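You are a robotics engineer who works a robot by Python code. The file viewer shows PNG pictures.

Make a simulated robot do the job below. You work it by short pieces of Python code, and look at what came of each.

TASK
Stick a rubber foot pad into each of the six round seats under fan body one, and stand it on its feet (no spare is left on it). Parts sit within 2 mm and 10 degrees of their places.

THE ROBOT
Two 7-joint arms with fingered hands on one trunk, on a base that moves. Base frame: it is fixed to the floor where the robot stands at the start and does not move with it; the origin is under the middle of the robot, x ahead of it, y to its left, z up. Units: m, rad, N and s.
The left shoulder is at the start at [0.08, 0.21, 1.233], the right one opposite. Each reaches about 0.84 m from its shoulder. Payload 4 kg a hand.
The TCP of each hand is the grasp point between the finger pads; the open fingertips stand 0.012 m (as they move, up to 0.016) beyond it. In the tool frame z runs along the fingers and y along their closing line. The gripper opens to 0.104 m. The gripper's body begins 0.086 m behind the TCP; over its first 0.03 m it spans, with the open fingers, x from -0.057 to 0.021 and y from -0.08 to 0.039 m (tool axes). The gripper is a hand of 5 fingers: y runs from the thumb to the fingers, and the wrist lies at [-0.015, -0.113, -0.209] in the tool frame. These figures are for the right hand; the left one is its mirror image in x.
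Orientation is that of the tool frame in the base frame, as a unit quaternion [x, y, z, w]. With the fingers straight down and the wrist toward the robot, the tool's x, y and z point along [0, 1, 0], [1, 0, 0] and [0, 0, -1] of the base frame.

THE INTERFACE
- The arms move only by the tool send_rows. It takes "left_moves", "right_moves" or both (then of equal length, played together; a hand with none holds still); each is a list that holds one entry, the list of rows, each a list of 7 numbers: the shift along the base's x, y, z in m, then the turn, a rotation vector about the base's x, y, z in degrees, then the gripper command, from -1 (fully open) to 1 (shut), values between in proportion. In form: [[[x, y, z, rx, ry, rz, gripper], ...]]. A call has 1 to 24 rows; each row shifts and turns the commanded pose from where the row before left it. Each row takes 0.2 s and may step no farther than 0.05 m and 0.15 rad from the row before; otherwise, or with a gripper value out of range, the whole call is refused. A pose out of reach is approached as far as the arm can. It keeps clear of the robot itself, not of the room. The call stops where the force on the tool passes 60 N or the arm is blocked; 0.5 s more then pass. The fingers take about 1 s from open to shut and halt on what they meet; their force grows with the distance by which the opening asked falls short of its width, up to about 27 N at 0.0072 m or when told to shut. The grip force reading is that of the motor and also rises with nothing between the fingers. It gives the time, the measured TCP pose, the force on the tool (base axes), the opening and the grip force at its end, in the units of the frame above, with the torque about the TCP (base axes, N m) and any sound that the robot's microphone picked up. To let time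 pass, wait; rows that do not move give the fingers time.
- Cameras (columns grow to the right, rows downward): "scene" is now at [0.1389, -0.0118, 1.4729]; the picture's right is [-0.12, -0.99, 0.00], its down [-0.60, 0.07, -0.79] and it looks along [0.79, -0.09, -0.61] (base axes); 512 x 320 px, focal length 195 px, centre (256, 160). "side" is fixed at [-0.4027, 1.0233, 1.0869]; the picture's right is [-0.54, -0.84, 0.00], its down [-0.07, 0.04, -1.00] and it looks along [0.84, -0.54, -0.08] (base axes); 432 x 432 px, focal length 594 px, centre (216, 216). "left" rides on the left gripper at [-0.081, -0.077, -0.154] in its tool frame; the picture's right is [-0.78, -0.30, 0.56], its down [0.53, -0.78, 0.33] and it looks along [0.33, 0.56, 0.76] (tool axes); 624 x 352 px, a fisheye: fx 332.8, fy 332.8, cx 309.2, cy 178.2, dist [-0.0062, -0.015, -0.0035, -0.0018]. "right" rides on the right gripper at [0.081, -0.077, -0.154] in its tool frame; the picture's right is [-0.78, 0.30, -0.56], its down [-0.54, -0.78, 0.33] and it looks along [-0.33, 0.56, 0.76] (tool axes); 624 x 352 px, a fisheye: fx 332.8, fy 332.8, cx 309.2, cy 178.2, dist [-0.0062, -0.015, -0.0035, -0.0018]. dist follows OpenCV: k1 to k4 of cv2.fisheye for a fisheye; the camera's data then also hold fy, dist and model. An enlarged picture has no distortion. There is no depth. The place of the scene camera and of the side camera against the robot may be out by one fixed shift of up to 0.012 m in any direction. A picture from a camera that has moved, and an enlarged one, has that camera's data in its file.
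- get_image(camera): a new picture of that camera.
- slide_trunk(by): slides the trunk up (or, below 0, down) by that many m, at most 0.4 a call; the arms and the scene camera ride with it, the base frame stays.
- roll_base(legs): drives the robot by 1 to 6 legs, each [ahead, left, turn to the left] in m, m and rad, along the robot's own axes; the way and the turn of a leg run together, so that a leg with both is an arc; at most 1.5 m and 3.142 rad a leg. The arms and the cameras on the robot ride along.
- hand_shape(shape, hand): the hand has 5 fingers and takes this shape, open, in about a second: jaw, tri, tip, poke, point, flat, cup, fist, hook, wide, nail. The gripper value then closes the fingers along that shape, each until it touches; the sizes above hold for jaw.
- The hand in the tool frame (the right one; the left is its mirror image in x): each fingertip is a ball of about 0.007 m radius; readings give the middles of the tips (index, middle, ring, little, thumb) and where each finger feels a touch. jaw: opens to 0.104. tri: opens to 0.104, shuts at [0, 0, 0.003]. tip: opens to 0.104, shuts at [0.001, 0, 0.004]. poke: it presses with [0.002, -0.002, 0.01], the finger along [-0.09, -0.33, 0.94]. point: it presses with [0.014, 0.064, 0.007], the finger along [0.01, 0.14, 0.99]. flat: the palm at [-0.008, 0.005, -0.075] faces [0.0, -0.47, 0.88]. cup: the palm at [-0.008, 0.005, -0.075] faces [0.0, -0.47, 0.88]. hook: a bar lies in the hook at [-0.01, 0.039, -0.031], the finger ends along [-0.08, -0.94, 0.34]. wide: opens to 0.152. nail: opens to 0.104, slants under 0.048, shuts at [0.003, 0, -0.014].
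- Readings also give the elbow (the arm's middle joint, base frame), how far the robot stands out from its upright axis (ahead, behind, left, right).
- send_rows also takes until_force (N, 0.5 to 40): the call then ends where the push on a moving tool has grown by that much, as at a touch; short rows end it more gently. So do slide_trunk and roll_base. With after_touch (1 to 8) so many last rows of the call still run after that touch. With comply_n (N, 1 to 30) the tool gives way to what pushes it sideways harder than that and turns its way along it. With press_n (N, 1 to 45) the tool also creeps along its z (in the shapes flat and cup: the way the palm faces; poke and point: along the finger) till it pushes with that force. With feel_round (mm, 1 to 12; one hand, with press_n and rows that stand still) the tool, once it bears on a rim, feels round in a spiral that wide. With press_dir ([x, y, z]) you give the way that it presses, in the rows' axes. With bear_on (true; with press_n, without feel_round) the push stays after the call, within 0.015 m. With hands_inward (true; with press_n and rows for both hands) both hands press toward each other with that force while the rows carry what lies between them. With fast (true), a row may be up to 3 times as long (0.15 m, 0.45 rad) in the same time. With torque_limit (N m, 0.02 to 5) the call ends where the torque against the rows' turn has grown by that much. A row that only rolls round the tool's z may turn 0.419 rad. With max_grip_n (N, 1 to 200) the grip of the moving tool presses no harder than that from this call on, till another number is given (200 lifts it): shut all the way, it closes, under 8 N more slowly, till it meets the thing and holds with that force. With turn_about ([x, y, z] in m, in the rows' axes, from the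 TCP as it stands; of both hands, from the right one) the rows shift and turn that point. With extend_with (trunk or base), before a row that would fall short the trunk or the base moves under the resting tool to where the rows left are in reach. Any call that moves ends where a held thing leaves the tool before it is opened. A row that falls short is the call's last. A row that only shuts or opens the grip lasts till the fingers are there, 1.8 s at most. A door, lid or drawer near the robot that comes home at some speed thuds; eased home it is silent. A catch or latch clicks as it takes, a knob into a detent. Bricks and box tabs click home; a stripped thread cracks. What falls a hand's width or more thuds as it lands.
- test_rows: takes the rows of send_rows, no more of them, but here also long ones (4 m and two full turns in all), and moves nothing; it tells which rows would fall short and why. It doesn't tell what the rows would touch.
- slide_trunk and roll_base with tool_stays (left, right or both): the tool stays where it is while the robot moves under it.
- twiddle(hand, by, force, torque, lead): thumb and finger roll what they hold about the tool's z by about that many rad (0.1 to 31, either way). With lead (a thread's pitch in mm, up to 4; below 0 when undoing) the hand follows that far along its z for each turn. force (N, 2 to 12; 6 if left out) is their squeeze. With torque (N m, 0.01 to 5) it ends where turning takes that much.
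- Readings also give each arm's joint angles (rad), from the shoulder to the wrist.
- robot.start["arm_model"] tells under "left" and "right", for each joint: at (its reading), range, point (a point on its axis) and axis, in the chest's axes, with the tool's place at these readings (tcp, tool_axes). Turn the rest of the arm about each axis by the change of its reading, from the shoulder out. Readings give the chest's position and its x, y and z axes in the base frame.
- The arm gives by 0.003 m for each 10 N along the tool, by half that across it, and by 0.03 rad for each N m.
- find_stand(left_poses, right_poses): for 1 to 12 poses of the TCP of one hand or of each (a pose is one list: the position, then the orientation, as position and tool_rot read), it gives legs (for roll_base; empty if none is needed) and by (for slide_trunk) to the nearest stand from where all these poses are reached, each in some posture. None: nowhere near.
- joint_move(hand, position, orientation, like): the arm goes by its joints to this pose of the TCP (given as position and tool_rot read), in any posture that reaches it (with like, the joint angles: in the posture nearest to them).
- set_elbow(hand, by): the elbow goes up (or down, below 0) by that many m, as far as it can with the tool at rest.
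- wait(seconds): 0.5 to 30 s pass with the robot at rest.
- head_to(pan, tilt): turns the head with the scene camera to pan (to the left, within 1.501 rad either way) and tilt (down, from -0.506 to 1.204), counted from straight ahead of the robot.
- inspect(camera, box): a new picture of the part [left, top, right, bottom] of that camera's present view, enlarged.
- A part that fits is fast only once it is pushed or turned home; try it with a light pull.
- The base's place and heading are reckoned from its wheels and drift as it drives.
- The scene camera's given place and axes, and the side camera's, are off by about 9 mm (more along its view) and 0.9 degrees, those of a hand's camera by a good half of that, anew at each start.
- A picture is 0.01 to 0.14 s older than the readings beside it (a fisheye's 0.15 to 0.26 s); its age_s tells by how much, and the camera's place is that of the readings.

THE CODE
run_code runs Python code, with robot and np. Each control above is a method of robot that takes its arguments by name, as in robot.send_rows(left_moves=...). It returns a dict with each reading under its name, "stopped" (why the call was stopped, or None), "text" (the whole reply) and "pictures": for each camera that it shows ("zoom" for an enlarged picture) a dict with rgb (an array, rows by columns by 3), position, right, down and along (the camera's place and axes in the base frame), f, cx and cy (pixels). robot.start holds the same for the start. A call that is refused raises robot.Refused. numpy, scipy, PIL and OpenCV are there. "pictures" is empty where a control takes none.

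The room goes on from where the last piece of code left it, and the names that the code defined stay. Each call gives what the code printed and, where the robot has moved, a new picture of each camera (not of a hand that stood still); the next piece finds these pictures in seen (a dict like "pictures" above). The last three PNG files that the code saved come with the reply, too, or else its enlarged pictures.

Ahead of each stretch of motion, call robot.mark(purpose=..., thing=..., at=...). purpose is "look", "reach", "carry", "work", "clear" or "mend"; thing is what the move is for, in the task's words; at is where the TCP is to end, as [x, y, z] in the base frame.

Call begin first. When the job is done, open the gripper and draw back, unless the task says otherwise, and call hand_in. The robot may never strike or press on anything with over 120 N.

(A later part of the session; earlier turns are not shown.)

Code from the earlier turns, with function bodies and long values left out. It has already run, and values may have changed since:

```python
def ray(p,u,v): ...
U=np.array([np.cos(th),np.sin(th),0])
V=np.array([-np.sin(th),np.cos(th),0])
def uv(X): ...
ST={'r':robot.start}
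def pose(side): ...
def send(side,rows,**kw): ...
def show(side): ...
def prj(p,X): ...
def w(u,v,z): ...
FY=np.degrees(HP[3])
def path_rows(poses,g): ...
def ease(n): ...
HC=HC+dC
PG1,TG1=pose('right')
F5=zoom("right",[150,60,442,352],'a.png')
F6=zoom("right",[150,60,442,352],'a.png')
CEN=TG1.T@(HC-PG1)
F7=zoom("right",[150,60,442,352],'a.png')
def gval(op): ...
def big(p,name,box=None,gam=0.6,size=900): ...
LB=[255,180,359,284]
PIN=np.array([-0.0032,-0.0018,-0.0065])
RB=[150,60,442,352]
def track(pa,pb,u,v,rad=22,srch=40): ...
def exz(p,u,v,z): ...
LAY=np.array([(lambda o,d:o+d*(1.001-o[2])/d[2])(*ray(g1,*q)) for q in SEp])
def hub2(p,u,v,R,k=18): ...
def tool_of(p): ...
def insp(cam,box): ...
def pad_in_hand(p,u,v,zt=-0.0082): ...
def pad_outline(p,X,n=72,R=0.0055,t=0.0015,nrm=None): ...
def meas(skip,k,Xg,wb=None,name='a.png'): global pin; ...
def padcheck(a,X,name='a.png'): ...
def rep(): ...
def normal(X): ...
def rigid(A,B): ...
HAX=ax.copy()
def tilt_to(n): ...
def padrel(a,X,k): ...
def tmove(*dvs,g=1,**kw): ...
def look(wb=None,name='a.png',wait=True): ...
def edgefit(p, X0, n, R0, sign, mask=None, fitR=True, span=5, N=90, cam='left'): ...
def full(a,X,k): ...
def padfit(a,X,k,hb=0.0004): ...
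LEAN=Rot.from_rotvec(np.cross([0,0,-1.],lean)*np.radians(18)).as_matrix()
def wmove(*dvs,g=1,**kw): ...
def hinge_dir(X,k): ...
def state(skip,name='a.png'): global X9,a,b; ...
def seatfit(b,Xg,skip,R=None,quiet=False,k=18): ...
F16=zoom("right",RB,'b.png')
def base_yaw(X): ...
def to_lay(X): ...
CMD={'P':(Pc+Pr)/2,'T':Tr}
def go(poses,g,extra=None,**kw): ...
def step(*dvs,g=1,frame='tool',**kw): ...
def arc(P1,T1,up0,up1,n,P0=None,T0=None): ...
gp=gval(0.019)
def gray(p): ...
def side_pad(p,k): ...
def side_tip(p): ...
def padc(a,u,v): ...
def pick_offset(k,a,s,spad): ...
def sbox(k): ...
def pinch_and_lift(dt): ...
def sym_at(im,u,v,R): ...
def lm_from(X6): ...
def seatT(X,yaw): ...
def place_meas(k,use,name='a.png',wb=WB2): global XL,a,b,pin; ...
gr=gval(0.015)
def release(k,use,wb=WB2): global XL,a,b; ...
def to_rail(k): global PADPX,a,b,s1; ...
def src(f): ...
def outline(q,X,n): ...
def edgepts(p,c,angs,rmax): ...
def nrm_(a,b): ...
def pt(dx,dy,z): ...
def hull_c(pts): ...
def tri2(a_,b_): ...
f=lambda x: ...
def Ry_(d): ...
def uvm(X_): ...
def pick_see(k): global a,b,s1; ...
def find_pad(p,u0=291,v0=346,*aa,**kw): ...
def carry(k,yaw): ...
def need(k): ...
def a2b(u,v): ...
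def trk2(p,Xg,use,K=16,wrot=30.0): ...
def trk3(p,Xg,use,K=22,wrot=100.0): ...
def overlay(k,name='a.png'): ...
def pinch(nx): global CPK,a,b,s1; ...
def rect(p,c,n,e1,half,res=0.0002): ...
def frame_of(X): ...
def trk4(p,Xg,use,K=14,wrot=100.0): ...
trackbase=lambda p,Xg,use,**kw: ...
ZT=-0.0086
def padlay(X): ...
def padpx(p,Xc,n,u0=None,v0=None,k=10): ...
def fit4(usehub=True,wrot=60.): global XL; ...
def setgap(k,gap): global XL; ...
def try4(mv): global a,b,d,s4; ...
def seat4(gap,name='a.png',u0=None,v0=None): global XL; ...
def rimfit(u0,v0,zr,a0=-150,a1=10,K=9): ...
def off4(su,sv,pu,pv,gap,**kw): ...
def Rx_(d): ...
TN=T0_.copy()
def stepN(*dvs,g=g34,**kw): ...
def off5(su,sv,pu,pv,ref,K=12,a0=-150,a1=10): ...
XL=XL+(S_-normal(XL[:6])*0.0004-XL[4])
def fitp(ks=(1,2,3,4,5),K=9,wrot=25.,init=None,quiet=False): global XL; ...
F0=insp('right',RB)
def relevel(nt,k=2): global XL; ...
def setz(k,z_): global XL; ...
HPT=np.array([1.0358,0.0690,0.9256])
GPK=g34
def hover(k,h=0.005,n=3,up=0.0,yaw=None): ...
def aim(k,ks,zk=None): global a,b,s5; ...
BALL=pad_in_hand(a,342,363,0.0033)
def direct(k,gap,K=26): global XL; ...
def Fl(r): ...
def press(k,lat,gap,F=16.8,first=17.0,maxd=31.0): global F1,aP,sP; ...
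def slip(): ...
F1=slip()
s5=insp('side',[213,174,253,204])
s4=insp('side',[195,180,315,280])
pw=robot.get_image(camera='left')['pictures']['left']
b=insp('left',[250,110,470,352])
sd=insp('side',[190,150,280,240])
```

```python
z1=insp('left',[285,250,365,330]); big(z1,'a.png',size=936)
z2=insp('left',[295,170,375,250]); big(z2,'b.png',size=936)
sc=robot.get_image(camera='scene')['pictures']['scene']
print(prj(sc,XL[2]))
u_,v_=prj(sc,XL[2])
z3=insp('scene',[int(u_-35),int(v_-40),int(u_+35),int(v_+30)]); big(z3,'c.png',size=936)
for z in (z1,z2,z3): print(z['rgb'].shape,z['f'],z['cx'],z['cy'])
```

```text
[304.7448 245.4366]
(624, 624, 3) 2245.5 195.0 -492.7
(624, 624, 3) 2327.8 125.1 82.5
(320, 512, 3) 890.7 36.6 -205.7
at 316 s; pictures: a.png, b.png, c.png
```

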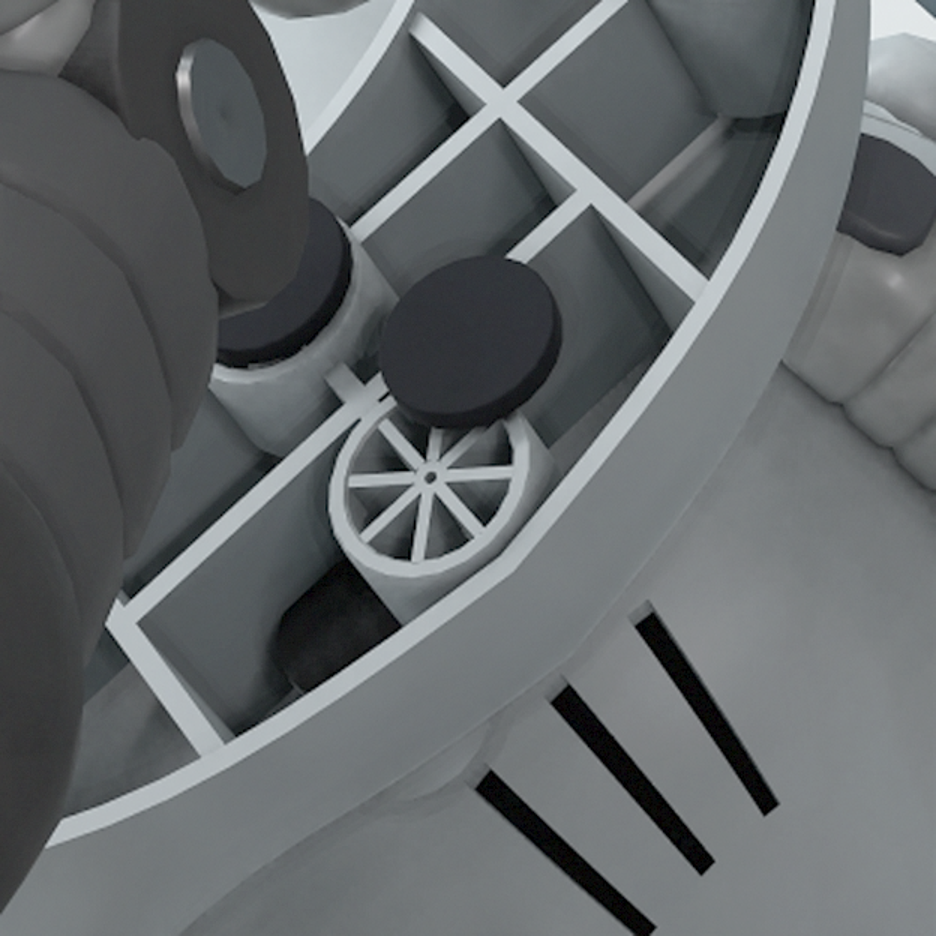

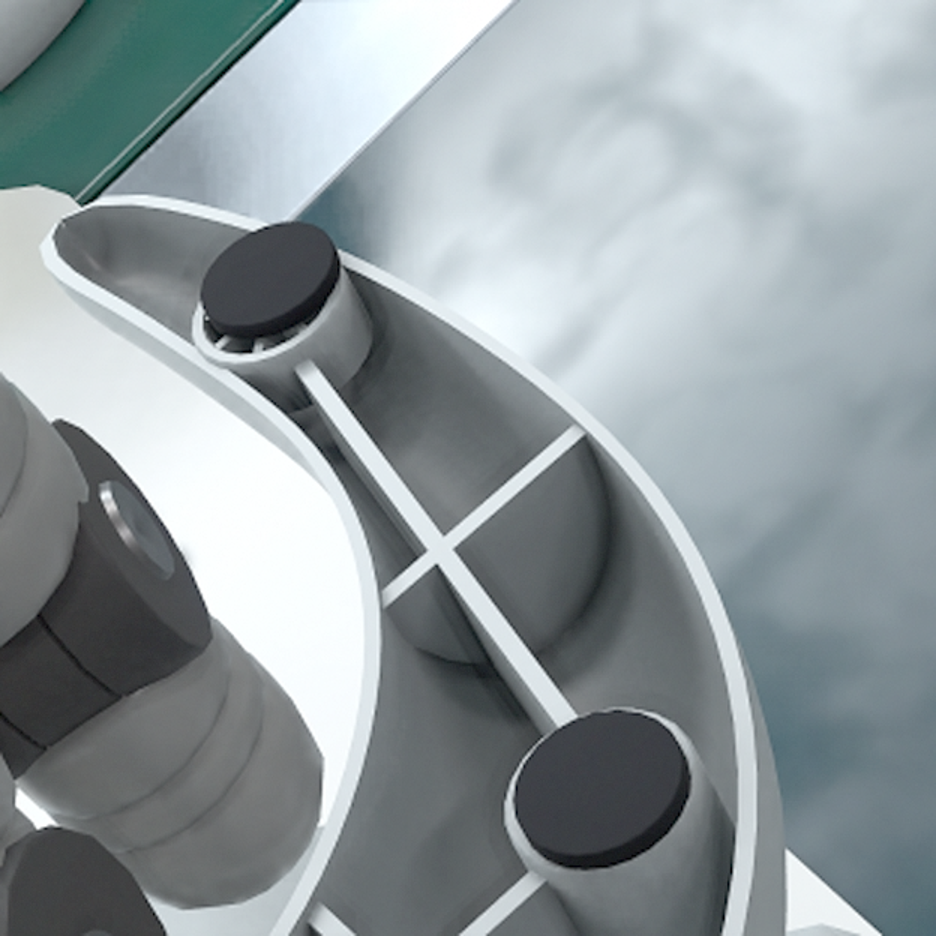

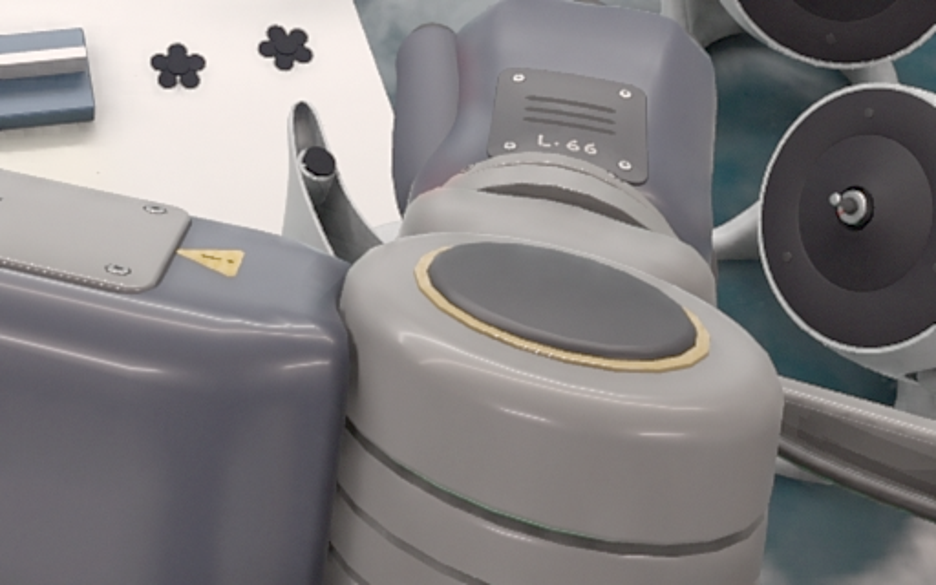

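```python
from scipy.spatial.transform import Rotation as Rot
from scipy.optimize import least_squares
XL_OLD=XL.copy()
def px(p,u,v,size=936):
    k=p['rgb'].shape[1]/size
    return ((u+0.5)*k-0.5,(v+0.5)*k-0.5)
obs=[(z1,3,px(z1,430,477),0),(z1,7,px(z1,503,102),0),(z2,8,px(z2,441,551),0),(z2,4,px(z2,602,783),0.0015),(z2,5,px(z2,262,306),0)]
c0=XL_OLD[:6].mean(0); n0=normal(XL_OLD)
def tf(x,P): return Rot.from_rotvec(x[3:]).apply(P-c0)+c0+x[:3]
def res(x,obs):
    r=[]
    for p,i,(u,v),h in obs:
        r+=list(np.array(prj(p,tf(x,XL_OLD[i]+n0*h)))-[u,v])
    return np.array(r)
for r0 in (0.2,-0.2,0):
    s=least_squares(res,np.r_[0,0,0,r0*U],args=(obs,))
    Xn=tf(s.x,XL_OLD)
    print(np.round(s.fun,1)); print('t',np.round(uvm(s.x[:3]),1),'rot(u,v,z) deg',np.round(np.degrees([s.x[3:]@U,s.x[3:]@V,s.x[5]]),1), np.round(normal(Xn),3))
print(np.round(Xn,4)); print(n0,U,V)
```

```text
[ 0.4 -0.4 -0.7  1.1 -0.3  1.6  0.2 -1.3  0.4 -1. ]
t [  8.  -13.8  -9.7] rot(u,v,z) deg [13.   1.   3.4] [ 0.116 -0.215  0.97 ]
[ 0.4 -0.4 -0.7  1.1 -0.3  1.6  0.2 -1.3  0.4 -1. ]
t [  8.  -13.8  -9.7] rot(u,v,z) deg [13.   1.   3.4] [ 0.116 -0.215  0.97 ]
[ 0.4 -0.4 -0.7  1.1 -0.3  1.6  0.2 -1.3  0.4 -1. ]
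t [  8.  -13.8  -9.7] rot(u,v,z) deg [13.   1.   3.4] [ 0.116 -0.215  0.97 ]
[[1.0642 0.117  1.0147]
 [1.0161 0.0815 1.013 ]
 [1.0297 0.0489 1.0043]
 [1.0128 0.0415 1.0048]
 [1.0442 0.0167 0.9956]
 [1.1029 0.0279 0.9908]
 [1.0222 0.0659 1.0075]
 [1.0368 0.0324 0.9985]
 [1.0714 0.0218 0.9919]
 [1.0205 0.0452 1.0032]]
[ 0.023  -0.0112  0.9997] [0.9511 0.309  0.    ] [-0.309   0.9511  0.    ]
at 316 s; pictures: none, as the robot has not moved
```

```python
XT=Xn.copy()
PR_,TR_=pose('right')
print(type(TR_))
Rm=TR_ if isinstance(TR_,np.ndarray) else TR_.as_matrix()
for nm,t in zip('imrt',[[0.0085, 0.0634, -0.0028], [-0.01, 0.0589, 0.0021], [-0.0263, 0.0576, -0.0037],[0.0035, -0.0438, -0.007]]):
    print(nm,np.round(uvm(PR_+Rm@np.array(t)),1))
print('tcp',np.round(uvm(PR_),1)); print('axes uvz',np.round([uv(Rm[:,i]) for i in range(3)],2))
print('seats',np.round([uvm(x) for x in XT[:6]],1))
print('HPT old',np.round(uvm(HPT),1),'new',np.round(uvm(tf(s.x,HPT)),1), HAX)
pr=robot.get_image(camera='right')['pictures']['right']; big(pr,'a.png',size=1200)
sd=insp('side',[195,185,275,265]); big(sd,'b.png')
```

```text
<class 'numpy.ndarray'>
i [1015.9 -208.5  897.9]
m [1007.8 -202.5  914.8]
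r [ 993.4 -196.4  922.2]
t [ 986.4 -298.6  948.2]
tcp [ 999.3 -258.3  934.4]
axes uvz [[ 0.59 -0.49 -0.64]
 [ 0.22  0.86 -0.46]
 [ 0.78  0.13  0.61]]
seats [[1048.3 -217.6 1014.7]
 [ 991.5 -236.5 1013. ]
 [ 994.4 -271.7 1004.3]
 [ 976.1 -273.5 1004.8]
 [ 998.2 -306.8  995.6]
 [1057.5 -314.3  990.8]]
HPT old [1006.4 -254.5  925.6] new [1012.2 -248.3  918.5] [-0.3268  0.9448  0.0235]
at 316 s; pictures: a.png, b.png
```

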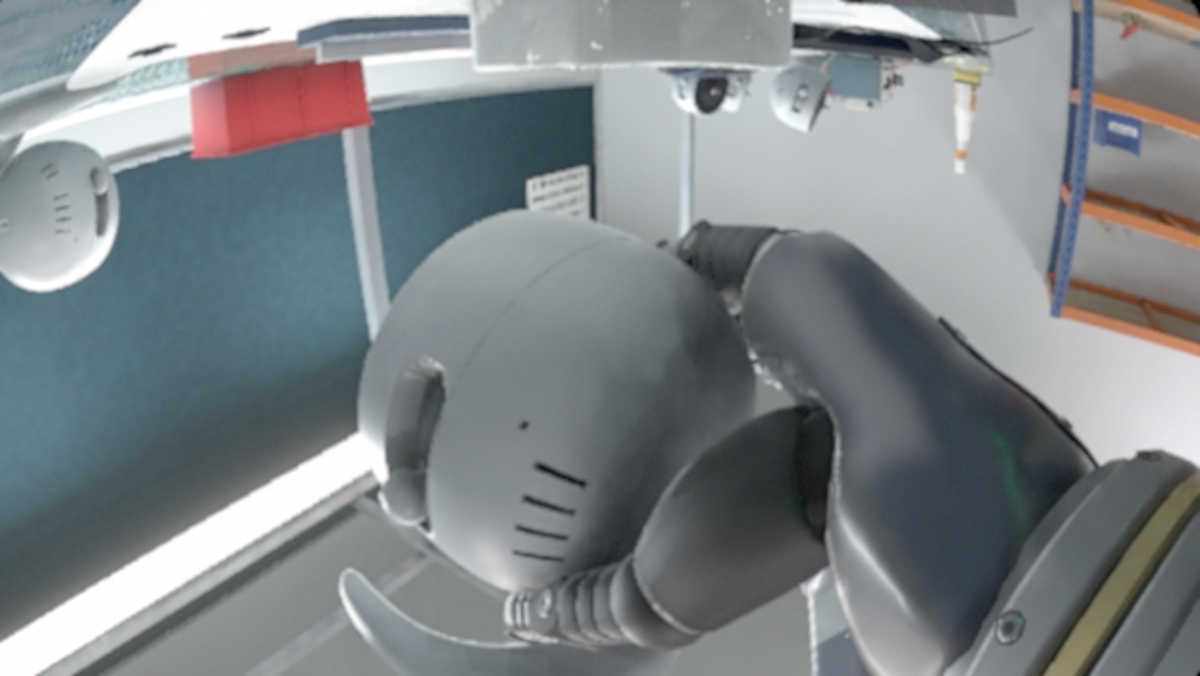

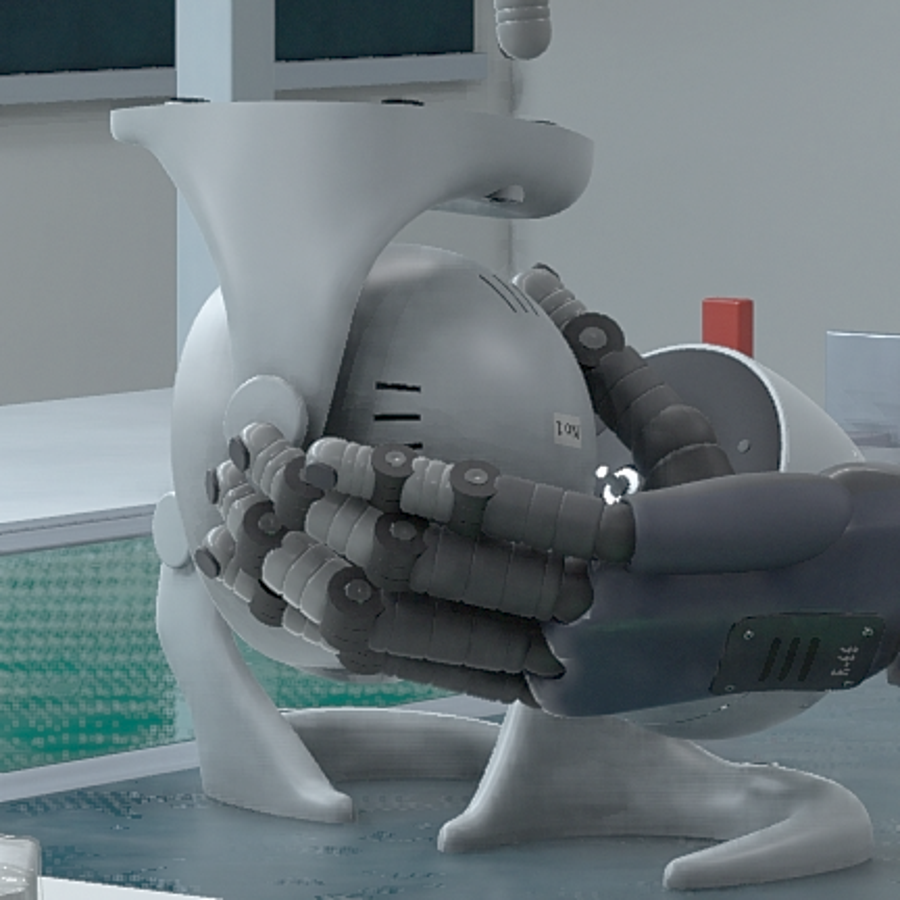

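```python
u_,v_=prj(sc,XT[0]); print(u_,v_)
z3=insp('scene',[int(u_-14),int(v_-10),int(u_+14),int(v_+8)]); big(z3,'c.png',size=936)
nT=normal(XT)
ax=np.cross(nT,[0,0,1]); ang=np.arcsin(np.linalg.norm(ax)); ax/=np.linalg.norm(ax)
print(np.degrees(ang),uv(ax))
HCn=tf(s.x,HPT)
def roll_rows(P0,T0,rv,cen,shift=np.zeros(3),n=6):
    poses=[]
    for i in range(1,n+1):
        f=0.5-0.5*np.cos(np.pi*i/n)
        Rr=Rot.from_rotvec(rv*f).as_matrix()
        poses.append((cen+Rr@(P0-cen)+shift*f,Rr@T0))
    rows=[];Pp,Tp=P0,T0
    for P_,T_ in poses:
        rows.append([*(P_-Pp),*np.degrees(Rot.from_matrix(T_@Tp.T).as_rotvec()),1]);Pp,Tp=P_,T_
    return rows,poses
for sh in ([0,0,0],[0,0,0.01],[0,-0.02,0.0],[0,-0.02,0.02]):
    rows,poses=roll_rows(PR_,Rm,ax*ang,XT[2],shift=w(*sh)-w(0,0,0))
    r=robot.test_rows(right_moves=[rows]); print(sh,r['text'][:400])
    P_,T_=poses[-1]; print('cam',np.round(uvm(P_+T_@np.array([0.081,-0.077,-0.154]))))
print(robot.start['arm_model']['right'])
```

```text
283.237232603526 225.04018792175424
14.137459012990048 [-0.984 -0.178  0.   ]
[0, 0, 0] every row is in reach
right fingertips at the last pose, as now bent (base frame): [[1.042, 0.096, 0.884], [1.033, 0.101, 0.901], [1.016, 0.106, 0.909], [0.992, 0.101, 0.906], [1.043, 0.011, 0.965]]
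cam [ 918. -426.  853.]
[0, 0, 0.01] every row is in reach
right fingertips at the last pose, as now bent (base frame): [[1.042, 0.096, 0.894], [1.033, 0.101, 0.911], [1.016, 0.106, 0.918], [0.992, 0.101, 0.915], [1.043, 0.011, 0.975]]
cam [ 918. -426.  863.]
[0, -0.02, 0.0] every row is in reach
right fingertips at the last pose, as now bent (base frame): [[1.048, 0.077, 0.884], [1.039, 0.081, 0.901], [1.022, 0.087, 0.909], [0.999, 0.082, 0.906], [1.049, -0.008, 0.965]]
cam [ 918. -446.  853.]
[0, -0.02, 0.02] every row is in reach
right fingertips at the last pose, as now bent (base frame): [[1.048, 0.077, 0.904], [1.039, 0.081, 0.921], [1.022, 0.087, 0.928], [0.999, 0.082, 0.925], [1.049, -0.008, 0.985]]
cam [ 918. -446.  873.]
{'at': [-0.10315, 0.27122, -0.07278, 2.0382, -0.08866, -1.66976, 0.14155], 'range': [[-1.8675, 1.8675], [-1.15192, 2.16421], [-2.56563, 2.56563], [0.03491, 2.56563], [-2.86234, 2.86234], [-2.00713, 2.00713], [-3.00197, 3.00197]], 'point': [[0.0772, -0.2104, 0.0702], [0.0774, -0.2104, 0.0002], [0.1015, -0.2079, -0.0865], [0.139, -0.2055, -0.2941], [0.1952, -0.194, -0.2146], [0.3432, -0.1654, -0.077], [0.3855, -0.1654, -0.1328]], 'axis': [[0.0021, 0.0003, -1.0], [0.1029, -0.9947, -0.0001], [0.2685, 0.0279, -0.9629], [0.1723, -0.9849, 0.0195], [0.7251, 0.1402, 0.6742], [0.1126, -0.99, 0.0849], [0.6044, 0.0004, -0.7967]], 'slides': [False, False, False, False, False, False, False], 'tcp': [0.4573, -0.1503, -0.2859], 'tool_axes': [[-0.0001, 1.0, 0.0004], [1.0, 0.0001, 0.0032], [0.0032, 0.0004, -1.0]]}
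at 316 s; pictures: scene, side, c.png
```

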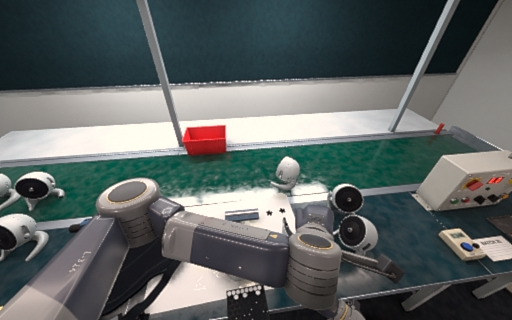

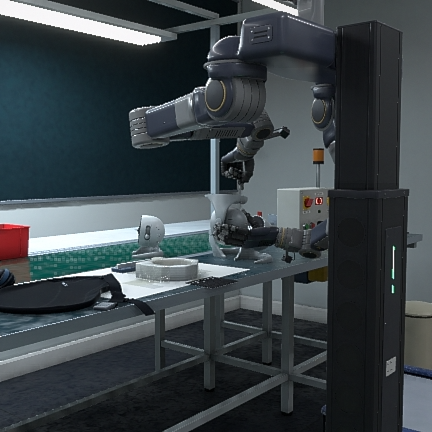

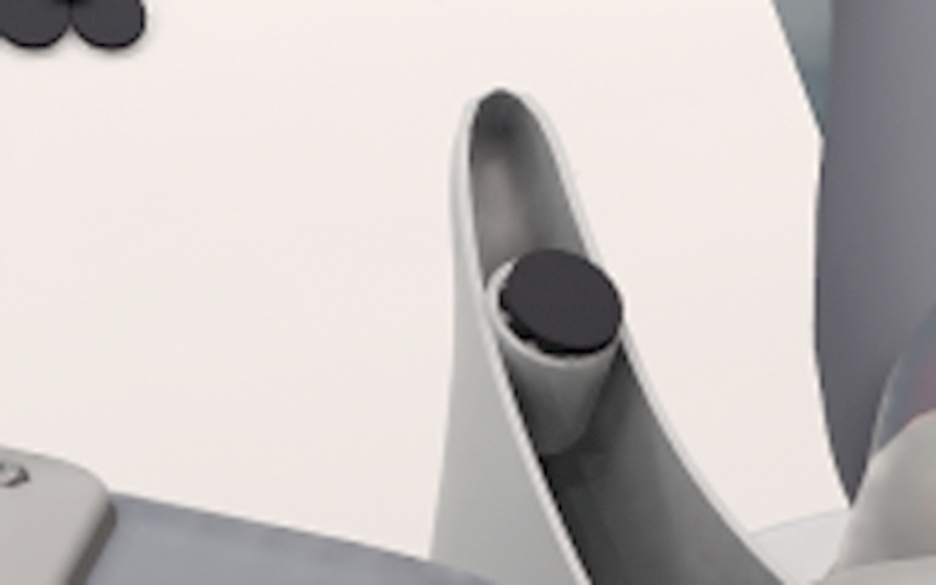

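```python
import cv2
from PIL import Image, ImageDraw
def circ(c,n,R,N=72):
    a=np.cross(n,[1,0,0]);a/=np.linalg.norm(a);b_=np.cross(n,a)
    t=np.linspace(0,2*np.pi,N,endpoint=False)
    return c+R*(np.outer(np.cos(t),a)+np.outer(np.sin(t),b_))
def prjN(p,Xs): return np.array([prj(p,x) for x in Xs])
def sil(p,c,n,R=0.0055,h=0.0015):
    pts=np.vstack([prjN(p,circ(c+n*h/2,n,R,48)),prjN(p,circ(c-n*h/2,n,R,48))]).astype(np.float32)
    return cv2.convexHull(pts)
def padcontour(p,uv0,thr=None,rad=80,N=72):
    g=cv2.GaussianBlur(p['rgb'].astype(np.float32).mean(2),(0,0),0.8)
    from scipy.ndimage import map_coordinates as mc
    v0=np.median(g[int(uv0[1])-5:int(uv0[1])+5,int(uv0[0])-5:int(uv0[0])+5])
    out=[]
    for t in np.linspace(0,2*np.pi,N,endpoint=False):
        rr=np.arange(0,rad,0.25); xs=uv0[0]+rr*np.cos(t); ys=uv0[1]+rr*np.sin(t)
        pr=mc(g,[ys,xs],order=1,mode='nearest')
        i=np.argmax(pr>v0+(thr or 8))
        if i==0: continue
        lo=pr[max(i-16,0):i].min(); hi=pr[i:i+14].max()
        j=max(i-16,0)+np.argmax(pr[max(i-16,0):i+14]>(lo+hi)/2)
        out.append((xs[j],ys[j]))
    return np.array(out)
def fitpad(p,ct,c0_,n0_,wz=0.0,wn=0.0):
    def f(x):
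        c=c0_+x[:3]*1e-3; n=Rot.from_rotvec(x[3]*U+x[4]*V).apply(n0_)
        hl=sil(p,c,n)
        return np.r_[[cv2.pointPolygonTest(hl,(float(a),float(b_)),True) for a,b_ in ct],wz*(x[:3]@n0_),wn*x[3:]]
    s_=least_squares(f,np.zeros(5),loss='soft_l1',diff_step=None,x_scale=[1,1,1,.1,.1],jac=lambda x:np.array([(f(x+e)-f(x-e))/(2*e.sum()) for e in np.diag([.02,.02,.02,.004,.004])]).T)
    x=s_.x
    return c0_+x[:3]*1e-3,Rot.from_rotvec(x[3]*U+x[4]*V).apply(n0_),np.sqrt(np.mean(s_.fun**2))
def bframe(X):
    n=normal(X); a=X[2]-X[3]; a-=n*(a@n); a/=np.linalg.norm(a); return np.c_[a,np.cross(n,a),n]
def onplane(p,u,v,c,n):
    o,d=ray(p,u,v) if isinstance(ray(p,u,v),tuple) else (np.array(p['position']),ray(p,u,v))
    return o+d*((c-o)@n)/(d@n)
ct=padcontour(z1,px(z1,468,340),rad=85)
c_=onplane(z1,*px(z1,470,342),XT[3],nT)
BF=bframe(XT)
for wz in (0,3):
    c3,n3,e=fitpad(z1,ct,c_,nT,wz=wz)
    print('off (fwd,left,up)',np.round((c3-XT[3])@BF*1e3,2),'n',np.round(n3@BF,3),e)
im=Image.fromarray(z1['rgb']).resize((1248,1248),Image.BICUBIC); d=ImageDraw.Draw(im)
for a,b_ in ct: d.ellipse([2*a-1,2*b_-1,2*a+3,2*b_+3],fill='red')
d.line([tuple(2*q+1) for q in prjN(z1,circ(c3+n3*0.00075,n3,0.0055))],fill='lime')
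for k in (2,3): d.line([tuple(2*q+1) for q in prjN(z1,circ(XT[k],nT,0.00625))],fill='yellow')
im.crop((200,200,900,900)).save('a.png')
for k in (2,7,9,4): print(k,np.round((XT[k]-XT[3])@BF*1e3,1))
for q in [(585,195),(515,255),(370,398),(125,620),(700,290)]: print(q,np.round((onplane(z1,*px(z1,*q),XT[7],nT)-XT[3])@BF*1e3,1))
```

```text
off (fwd,left,up) [-2.72 -4.74 10.53] n [ 0.163 -0.     0.987] 4.6139667883358815
off (fwd,left,up) [ 3.3  -6.29  2.59] n [0.098 0.015 0.995] 5.401622507416784
2 [18.4 -0.  -0.1]
7 [ 18.5 -18.8  -1.4]
9 [ 8.5 -0.  -1.5]
4 [ 19.  -36.4   0. ]
(585, 195) [  9.  -18.2  -1.4]
(515, 255) [  9.  -12.6  -1.4]
(370, 398) [ 7.9 -0.6 -1.4]
(125, 620) [ 7.3 17.9 -1.4]
(700, 290) [ -1.4 -18.8  -1.4]
at 316 s; pictures: a.png
```

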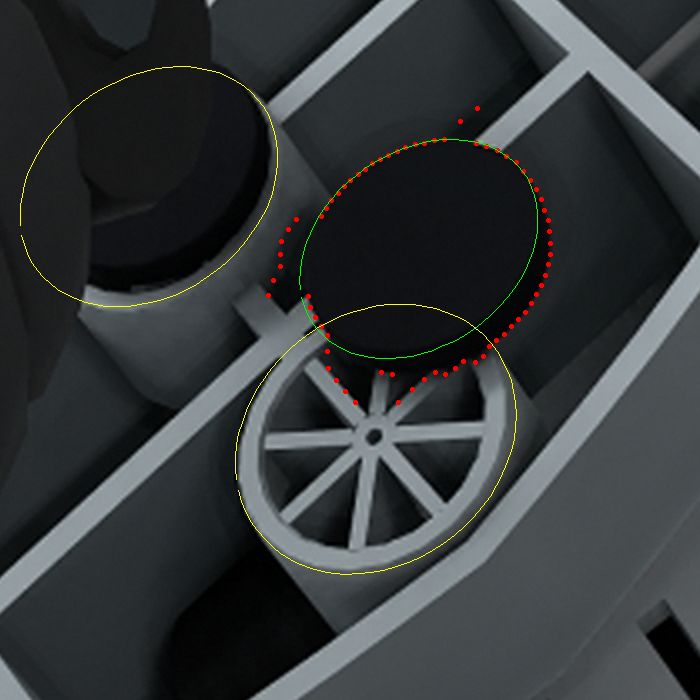

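```python
hl=sil(z1,c3,n3)
dd=np.array([cv2.pointPolygonTest(hl,(float(a),float(b_)),True) for a,b_ in ct])
ct2=ct[np.abs(dd)<2.0]; print(len(ct2))
for wz in (0,1,5):
    c3,n3,e=fitpad(z1,ct2,c_+nT*0.0004,nT,wz=wz)
    print('off (fwd,left,up)',np.round((c3-XT[3])@BF*1e3,2),'n',np.round(n3@BF,3),e)
g=z1['rgb'].astype(float)[130:390,180:440]
g=np.clip((g/90)**0.6,0,1)*255
im=Image.fromarray(g.astype(np.uint8)).resize((1040,1040),Image.BICUBIC); im.save('b.png'); d=ImageDraw.Draw(im)
o=np.array([180,130])
for sg,col in ((1,'lime'),(-1,'red')): d.line([tuple(4*(q-o)+2) for q in prjN(z1,circ(c3+sg*n3*0.00075,n3,0.0055))],fill=col)
im.save('a.png')
print(np.round((np.array(z1['position'])-XT[3])@BF*1e3))
```

```text
50
off (fwd,left,up) [ 1.62 -5.88  4.77] n [0.124 0.022 0.992] 0.5988157909464911
off (fwd,left,up) [ 3.71 -6.42  2.03] n [0.1   0.023 0.995] 0.7250217410452429
off (fwd,left,up) [ 4.91 -6.73  0.45] n [0.085 0.021 0.996] 0.8123940275096126
[-119.   20.  162.]
at 316 s; pictures: b.png, a.png
```

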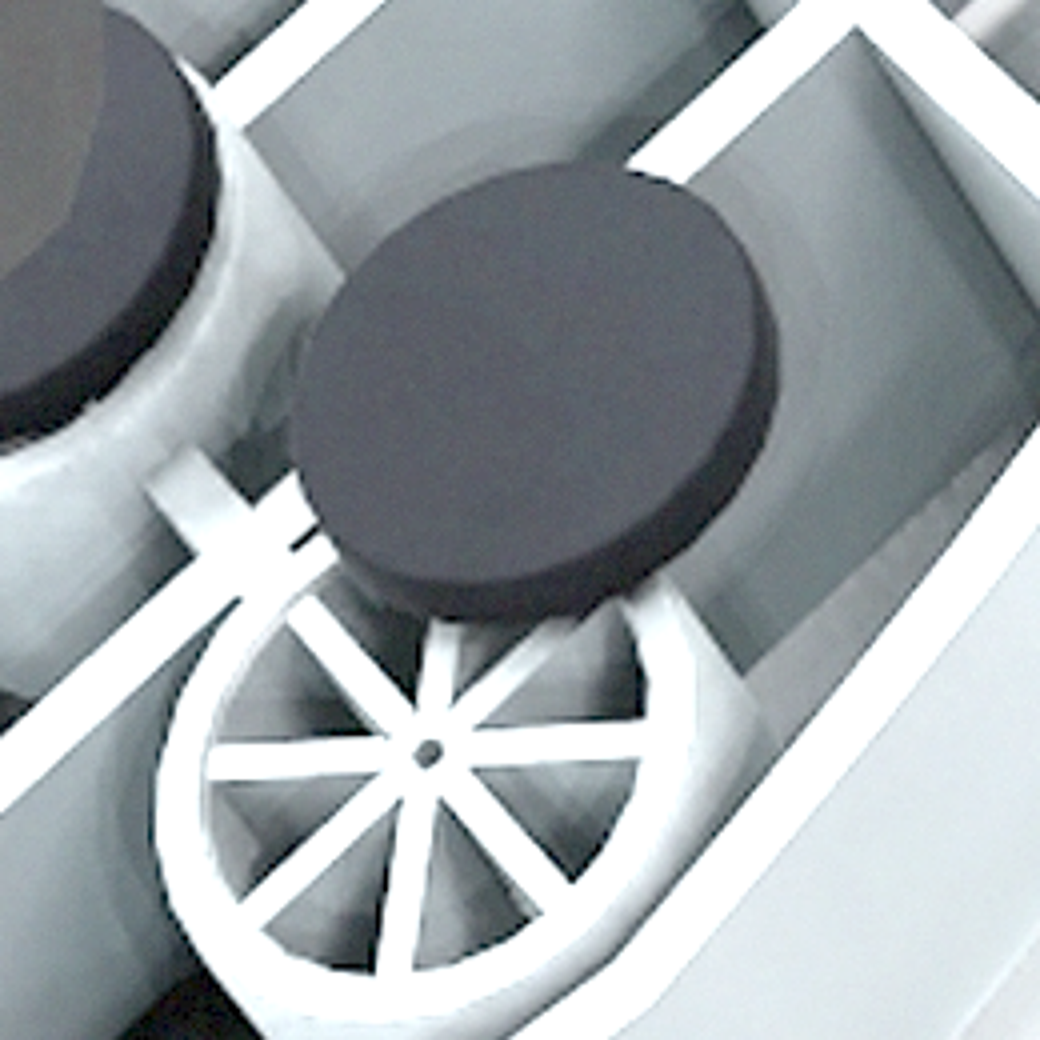

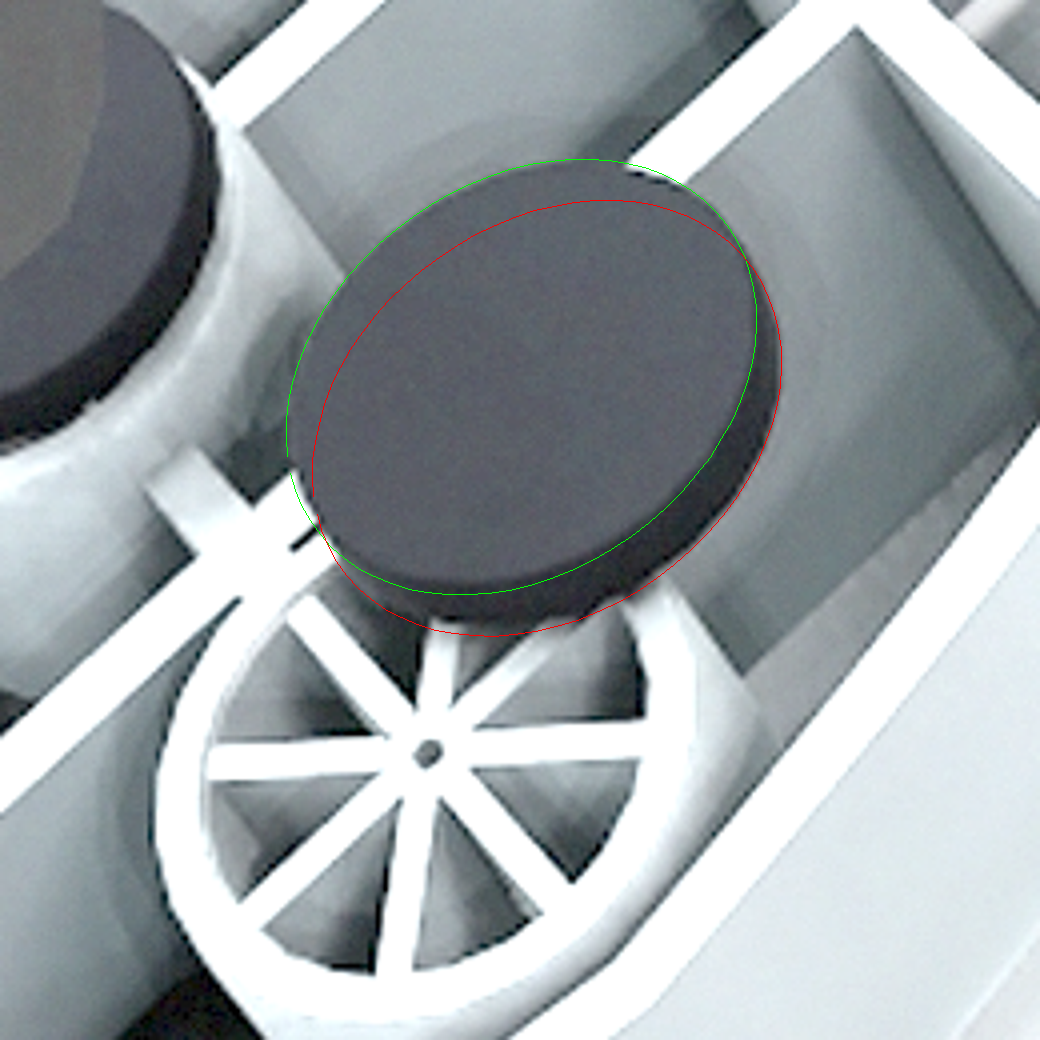

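```python
print(FY,HC,PG1,CEN,np.round(TG1,3))
fy=FY if abs(FY)<3 else np.radians(FY)
RS0=Rot.from_euler('z',fy).as_matrix()          # stand frame when upright
def stand(X):
    B_=bframe(X); return np.c_[B_[:,0],-B_[:,1],-B_[:,2]]
rel0=RS0.T@TG1; rel1=stand(XT).T@Rm
print('tool axes in stand frame (cols x,y,z)\n',np.round(rel0,2),'\n',np.round(rel1,2))
print('rot from now to first (stand frame, deg)',np.round(np.degrees(Rot.from_matrix(rel0@rel1.T).as_rotvec()),1))
print('tcp rel head centre first',np.round(RS0.T@(PG1-HC)*1e3,1))
# head centre from the side picture and the right camera outline
def outline_rays(p,pts,size): 
    return [ (ray(p,*px(p,u,v,size))) for u,v in pts]
r_=ray(sd,10,10); print(type(r_),np.shape(r_))
print('LEAN',np.round(np.degrees(Rot.from_matrix(LEAN).as_rotvec()),1),'PIN',PIN,'ZT',ZT,'BALL',BALL,gp,gr,GPK)
print(np.round(seatT(XL_OLD,0),3), base_yaw(XL_OLD), base_yaw(XT))
src(gval)
```

```text
24.57844408684889 [1.1578 0.1072 0.8573] [1.1564 0.1141 0.8617] [-0.0074  0.0034  0.0015] [[ 0.202  0.489  0.848]
 [ 0.655 -0.712  0.254]
 [ 0.728  0.504 -0.465]]
tool axes in stand frame (cols x,y,z)
 [[ 0.46  0.15  0.88]
 [ 0.51 -0.85 -0.12]
 [ 0.73  0.5  -0.46]] 
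 [[ 0.55  0.31  0.77]
 [ 0.69 -0.7  -0.21]
 [ 0.48  0.65 -0.6 ]]
rot from now to first (stand frame, deg) [ 14.  -11.9  -2.9]
tcp rel head centre first [1.5 6.8 4.4]
<class 'tuple'> (2, 3)
LEAN [-16.5  -7.2   0. ] PIN [-0.0032 -0.0018 -0.0065] ZT -0.0086 BALL [-0.0011 -0.0033  0.0033] 0.6346153846153846 0.7115384615384615 0.34615384615384603
[[-0.343  0.939 -0.028]
 [ 0.939  0.343  0.005]
 [ 0.014 -0.024 -1.   ]] 20.052736501149397 23.43382236312962
gval ('op',) ('float',)
float 1 op 0.052 BINARY_OP / BINARY_OP - CALL RETURN_VALUE
at 316 s; pictures: none, as the robot has not moved
```

```python
def raysz(p,pts,wd):
    k=p['rgb'].shape[1]/wd
    return [ray(p,(u+.5)*k-.5,(v+.5)*k-.5) for u,v in pts]
rs=raysz(pr,[(358,410),(366,355),(395,297),(440,248),(480,222),(530,210),(590,219),(640,238),(430,533),(470,568),(362,455)],1200)
ss=raysz(sd,[(172,410),(180,345),(205,300),(395,244),(450,251),(500,280),(545,325),(215,580),(260,640),(330,674),(178,480)],900)
def sph(rs,Rfix=None):
    def f(x): 
        return [np.linalg.norm(np.cross(x[:3]-o,d/np.linalg.norm(d)))-(Rfix or x[3]) for o,d in rs]
    s_=least_squares(f,np.r_[w(1.008,-.255,.92),.055]); return s_.x,np.round(np.array(s_.fun)*1e3,1)
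for Rf in (0.053,0.055,0.057):
    x,e=sph(rs,Rf); print(Rf,np.round(uvm(x[:3]),1),'tool',np.round((x[:3]-PR_)@Rm*1e3,1),e)
x,e=sph(rs+ss); print(np.round(uvm(x[:3]),1),x[3],'tool',np.round((x[:3]-PR_)@Rm*1e3,1),e)
for nm in 'G1 G2 G3 G4 F5 F6 F7 H1 H2 H3 F8 F9 F10 F11 F12 F13 F14 F15 F16 I1 J1 K1 K2 K3'.split():
    o=globals()[nm]
    if isinstance(o,dict):
        if 'rgb' in o: print(nm,o['rgb'].shape,np.round(o['position'],3))
        else: print(nm,list(o.keys())[:6])
```

```text
0.053 [1018.4 -254.6  917.1] tool [20.4 15.4  4.8] [ 0.6 -0.3 -1.2 -0.6  0.5  0.7 -0.4  0.  -1.8  0.5  1.7]
0.055 [1022.4 -249.7  920.7] tool [18.1 18.8 10.8] [ 0.6 -0.3 -1.2 -0.7  0.5  0.8 -0.4  0.  -1.8  0.5  1.8]
0.057 [1026.5 -244.8  924.3] tool [15.8 22.2 16.8] [ 0.6 -0.3 -1.2 -0.7  0.6  0.8 -0.5  0.  -1.9  0.5  1.8]
[1001.4 -262.8  916.3] 0.05553166919254365 tool [ 15.   5. -10.] [ 1.7  2.5  2.7  3.1  3.4  2.1 -1.4 -3.7 -7.2 -8.2  1.  -2.   2.6  4.6  1.1  2.6  2.   1.7 -4.2 -0.5  1.1 -4.9]
G1 (320, 512, 3) [0.748 0.13  1.472]
G2 (432, 432, 3) [-0.403  1.023  1.087]
G3 (320, 512, 3) [0.747 0.13  1.472]
G4 (432, 432, 3) [-0.403  1.023  1.087]
F5 (624, 624, 3) [1.004 0.183 0.956]
F6 (624, 624, 3) [1.005 0.181 1.01 ]
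F7 (624, 624, 3) [ 0.972 -0.093  0.832]
H1 (624, 624, 3) [1.163 0.24  0.986]
H2 (432, 432, 3) [-0.403  1.023  1.087]
H3 (320, 512, 3) [0.748 0.13  1.472]
F8 (624, 624, 3) [ 0.971 -0.092  0.832]
F9 (624, 624, 3) [ 0.971 -0.092  0.832]
F10 (624, 624, 3) [ 0.973 -0.091  0.832]
F11 (624, 624, 3) [ 0.971 -0.092  0.831]
F12 (624, 624, 3) [ 0.971 -0.092  0.831]
F13 (624, 624, 3) [ 0.973 -0.091  0.831]
F14 (624, 624, 3) [ 0.973 -0.092  0.831]
F15 (624, 624, 3) [ 0.973 -0.092  0.831]
F16 (624, 624, 3) [ 0.972 -0.093  0.83 ]
I1 (624, 624, 3) [1.154 0.245 0.961]
J1 (624, 624, 3) [0.954 0.078 1.166]
K1 (624, 624, 3) [0.999 0.09  1.178]
K2 (432, 432, 3) [-0.403  1.023  1.087]
K3 (320, 512, 3) [0.748 0.129 1.473]
at 316 s; pictures: none, as the robot has not moved
```

```python
def tile(ps,name,size=600,gam=0.7):
    im=Image.new('RGB',(size*len(ps),size))
    for i,p in enumerate(ps):
        a_=(255*(p['rgb']/255.)**gam).astype(np.uint8); h_,w_=a_.shape[:2]
        im.paste(Image.fromarray(a_).resize((size,int(size*h_/w_)),Image.BICUBIC),(i*size,0))
    im.save(name)
for nm in ('F7','F8','F16'): o=globals()[nm]; print(nm,o['f'],o['cx'],o['cy'])
print(RB)
rn=insp('right',RB)
print(rn['f'],rn['cx'],rn['cy'])
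tile([F7,F16,rn],'a.png')
tile([F5,F6],'b.png',size=700)
```

```text
F7 590.3 345.0 243.4
F8 590.3 345.0 243.4
F16 590.3 345.0 243.4
[150, 60, 442, 352]
590.3 345.0 243.4
at 316 s; pictures: a.png, b.png
```

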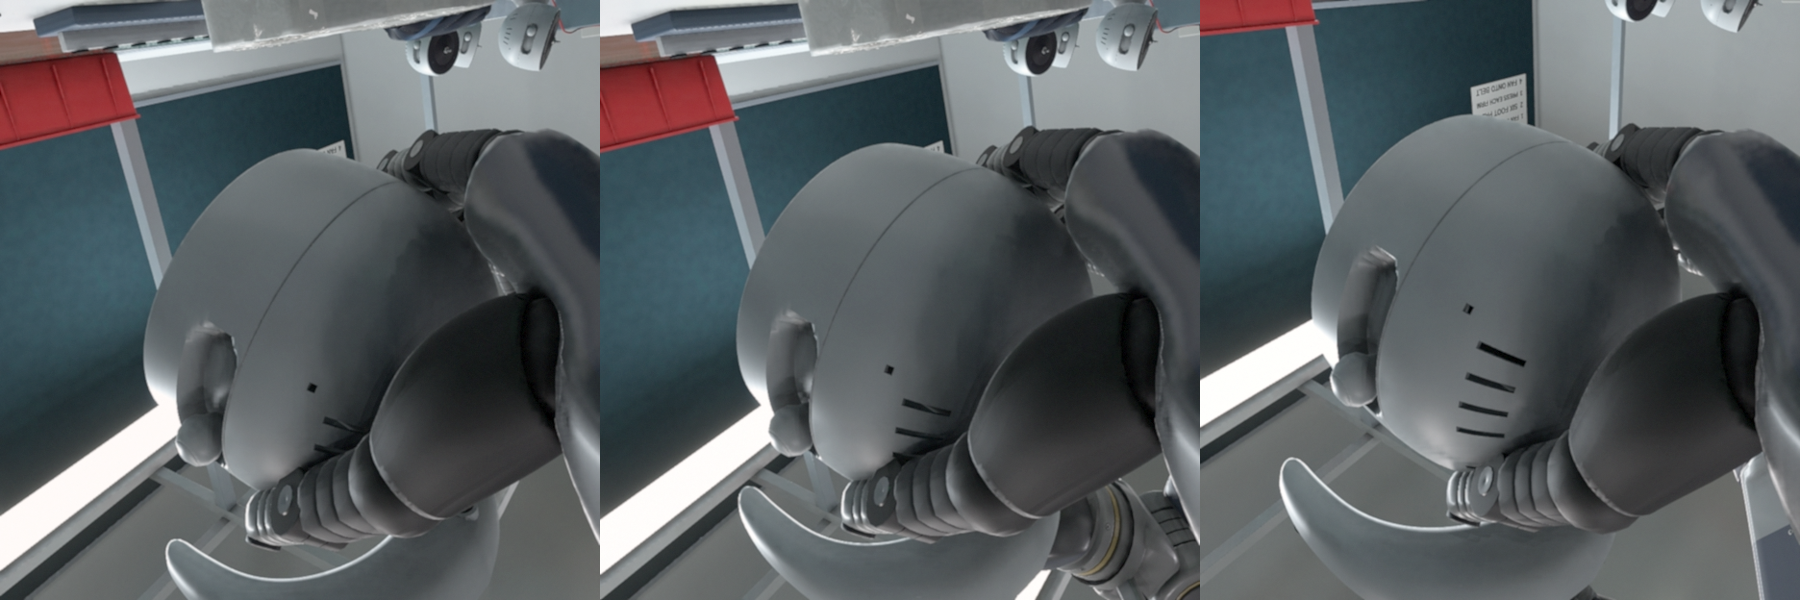

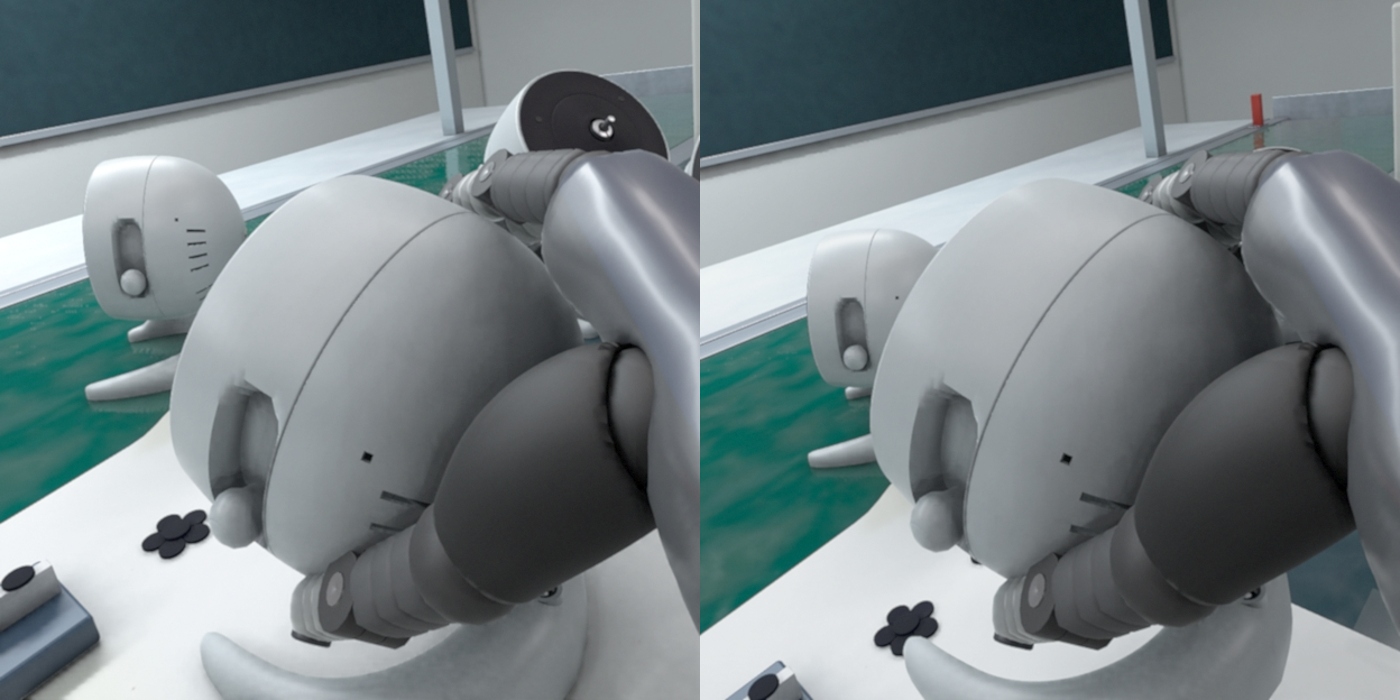

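```python
print('TN lean',np.round(np.degrees(Rot.from_matrix(seatT(XL_OLD,-85).T@TN).as_rotvec()),1))
src(seatT); src(send); src(go); src(look); src(pose); src(path_rows)
print(LB, type(CMD), CMD if not isinstance(CMD,dict) else CMD.keys())
Rlev=Rot.from_rotvec(ax*ang).as_matrix()
XN=(XT-XT[2])@Rlev.T+XT[2]
print(np.round([uvm(x) for x in XN[:6]],1),base_yaw(XN))
```

```text
TN lean [  0.1  -0.4 -94.1]
seatT ('X', 'yaw') ('tilt_to', 'normal', 'Rz', 'base_yaw', 'DOWN')
tilt_to normal X None 6 CALL BUILD_LIST (1e-07, 0, 0) BINARY_OP + CALL Rz base_yaw X CALL yaw BINARY_OP + CALL BINARY_OP @ DOWN BINARY_OP @ RETURN_VALUE
send ('side', 'rows', 'kw') ('upd', 'robot', 'send_rows')
upd robot . send_rows () BUILD_MAP side '_moves' BINARY_OP + rows BUILD_LIST BUILD_MAP kw CALL_FUNCTION_EX CALL RETURN_VALUE
go ('poses', 'g', 'extra', 'kw', 'rows', 'r') ('path_rows', 'CMD', 'list', 'len', 'upd', 'robot', 'send_rows', 'pose', 'np', 'array')
path_rows CMD 'P' BINARY_SUBSCR CMD 'T' BINARY_SUBSCR BUILD_TUPLE BUILD_LIST list poses CALL BINARY_OP + g CALL STORE_ rows len rows CALL 24 COMPARE_OP bool(<=) ASSERTION_ERROR extra extra BUILD_LIST kw 'right_moves' STORE_SUBSCR upd robot . send_rows () 'left_moves' rows BUILD_LIST BUILD_MAP kw CALL_FUNCTION_EX CALL STORE_ r r 'stopped' BINARY_SUBSCR pose 'left' CALL CMD 'P' STORE_SUBSCR CMD 'T' STORE_SUBSCR r RETURN_VALUE np . array poses -1 BINARY_SUBSCR 0 BINARY_SUBSCR CALL poses -1 BINARY_SUBSCR 1 BINARY_SUBSCR CMD 'P' STORE_SUBSCR CMD 'T' STORE_SUBSCR r RETURN_VALUE
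look ('wb', 'name', 'wait', 'a', 'b') ('upd', 'robot', 'wait', 'insp', 'LB', 'big', 'WB')
wait upd robot . wait 0.5 ('seconds',) CALL_KW CALL insp 'left' LB CALL STORE_ a big _ a, name 624 0.5 ('size', 'gam') CALL_KW insp 'left' wb WB CALL STORE__ b, a b BUILD_TUPLE RETURN_VALUE
pose ('side', 'r') ('ST', 'np', 'array', 'float', 'Rot', 'from_quat', 'as_matrix')
ST 'r' BINARY_SUBSCR STORE_ r np . array _ r, side '_position' BINARY_OP + BINARY_SUBSCR float CALL Rot . from_quat _ r, side '_tool_rot' BINARY_OP + BINARY_SUBSCR CALL . as_matrix CALL BUILD_TUPLE RETURN_VALUE
path_rows ('poses', 'g', 'rows', 'i', 'Pa', 'Ta', 'Pb', 'Tb', 'gi') ('range', 'len', 'np', 'ndim', 'append', 'list', 'map', 'float', 'r_', 'degrees', 'Rot', 'from_matrix', 'T', 'as_rotvec')
BUILD_LIST STORE_ rows range 1 len poses CALL CALL STORE_ i _ poses, i 1 BINARY_OP - BINARY_SUBSCR _ poses, i BINARY_SUBSCR STORE__STORE_ Pa, Ta STORE__STORE_ Pb, Tb np . ndim g CALL _ g, i 1 BINARY_OP - BINARY_SUBSCR g STORE_ gi rows . append list map float np . r_ _ Pb, Pa BINARY_OP - np . degrees Rot . from_matrix _ Tb, Ta . T BINARY_OP @ CALL . as_rotvec CALL CALL gi BUILD_TUPLE BINARY_SUBSCR CALL CALL CALL rows RETURN_VALUE
[255, 180, 359, 284] <class 'dict'> dict_keys(['P', 'T'])
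[[1048.1 -216.4 1003.7]
 [ 991.3 -235.5 1004.2]
 [ 994.4 -271.7 1004.3]
 [ 976.1 -273.4 1004.4]
 [ 998.4 -307.9 1004.5]
 [1057.8 -316.  1004.1]] 23.574257190972418
at 316 s; pictures: none, as the robot has not moved
```

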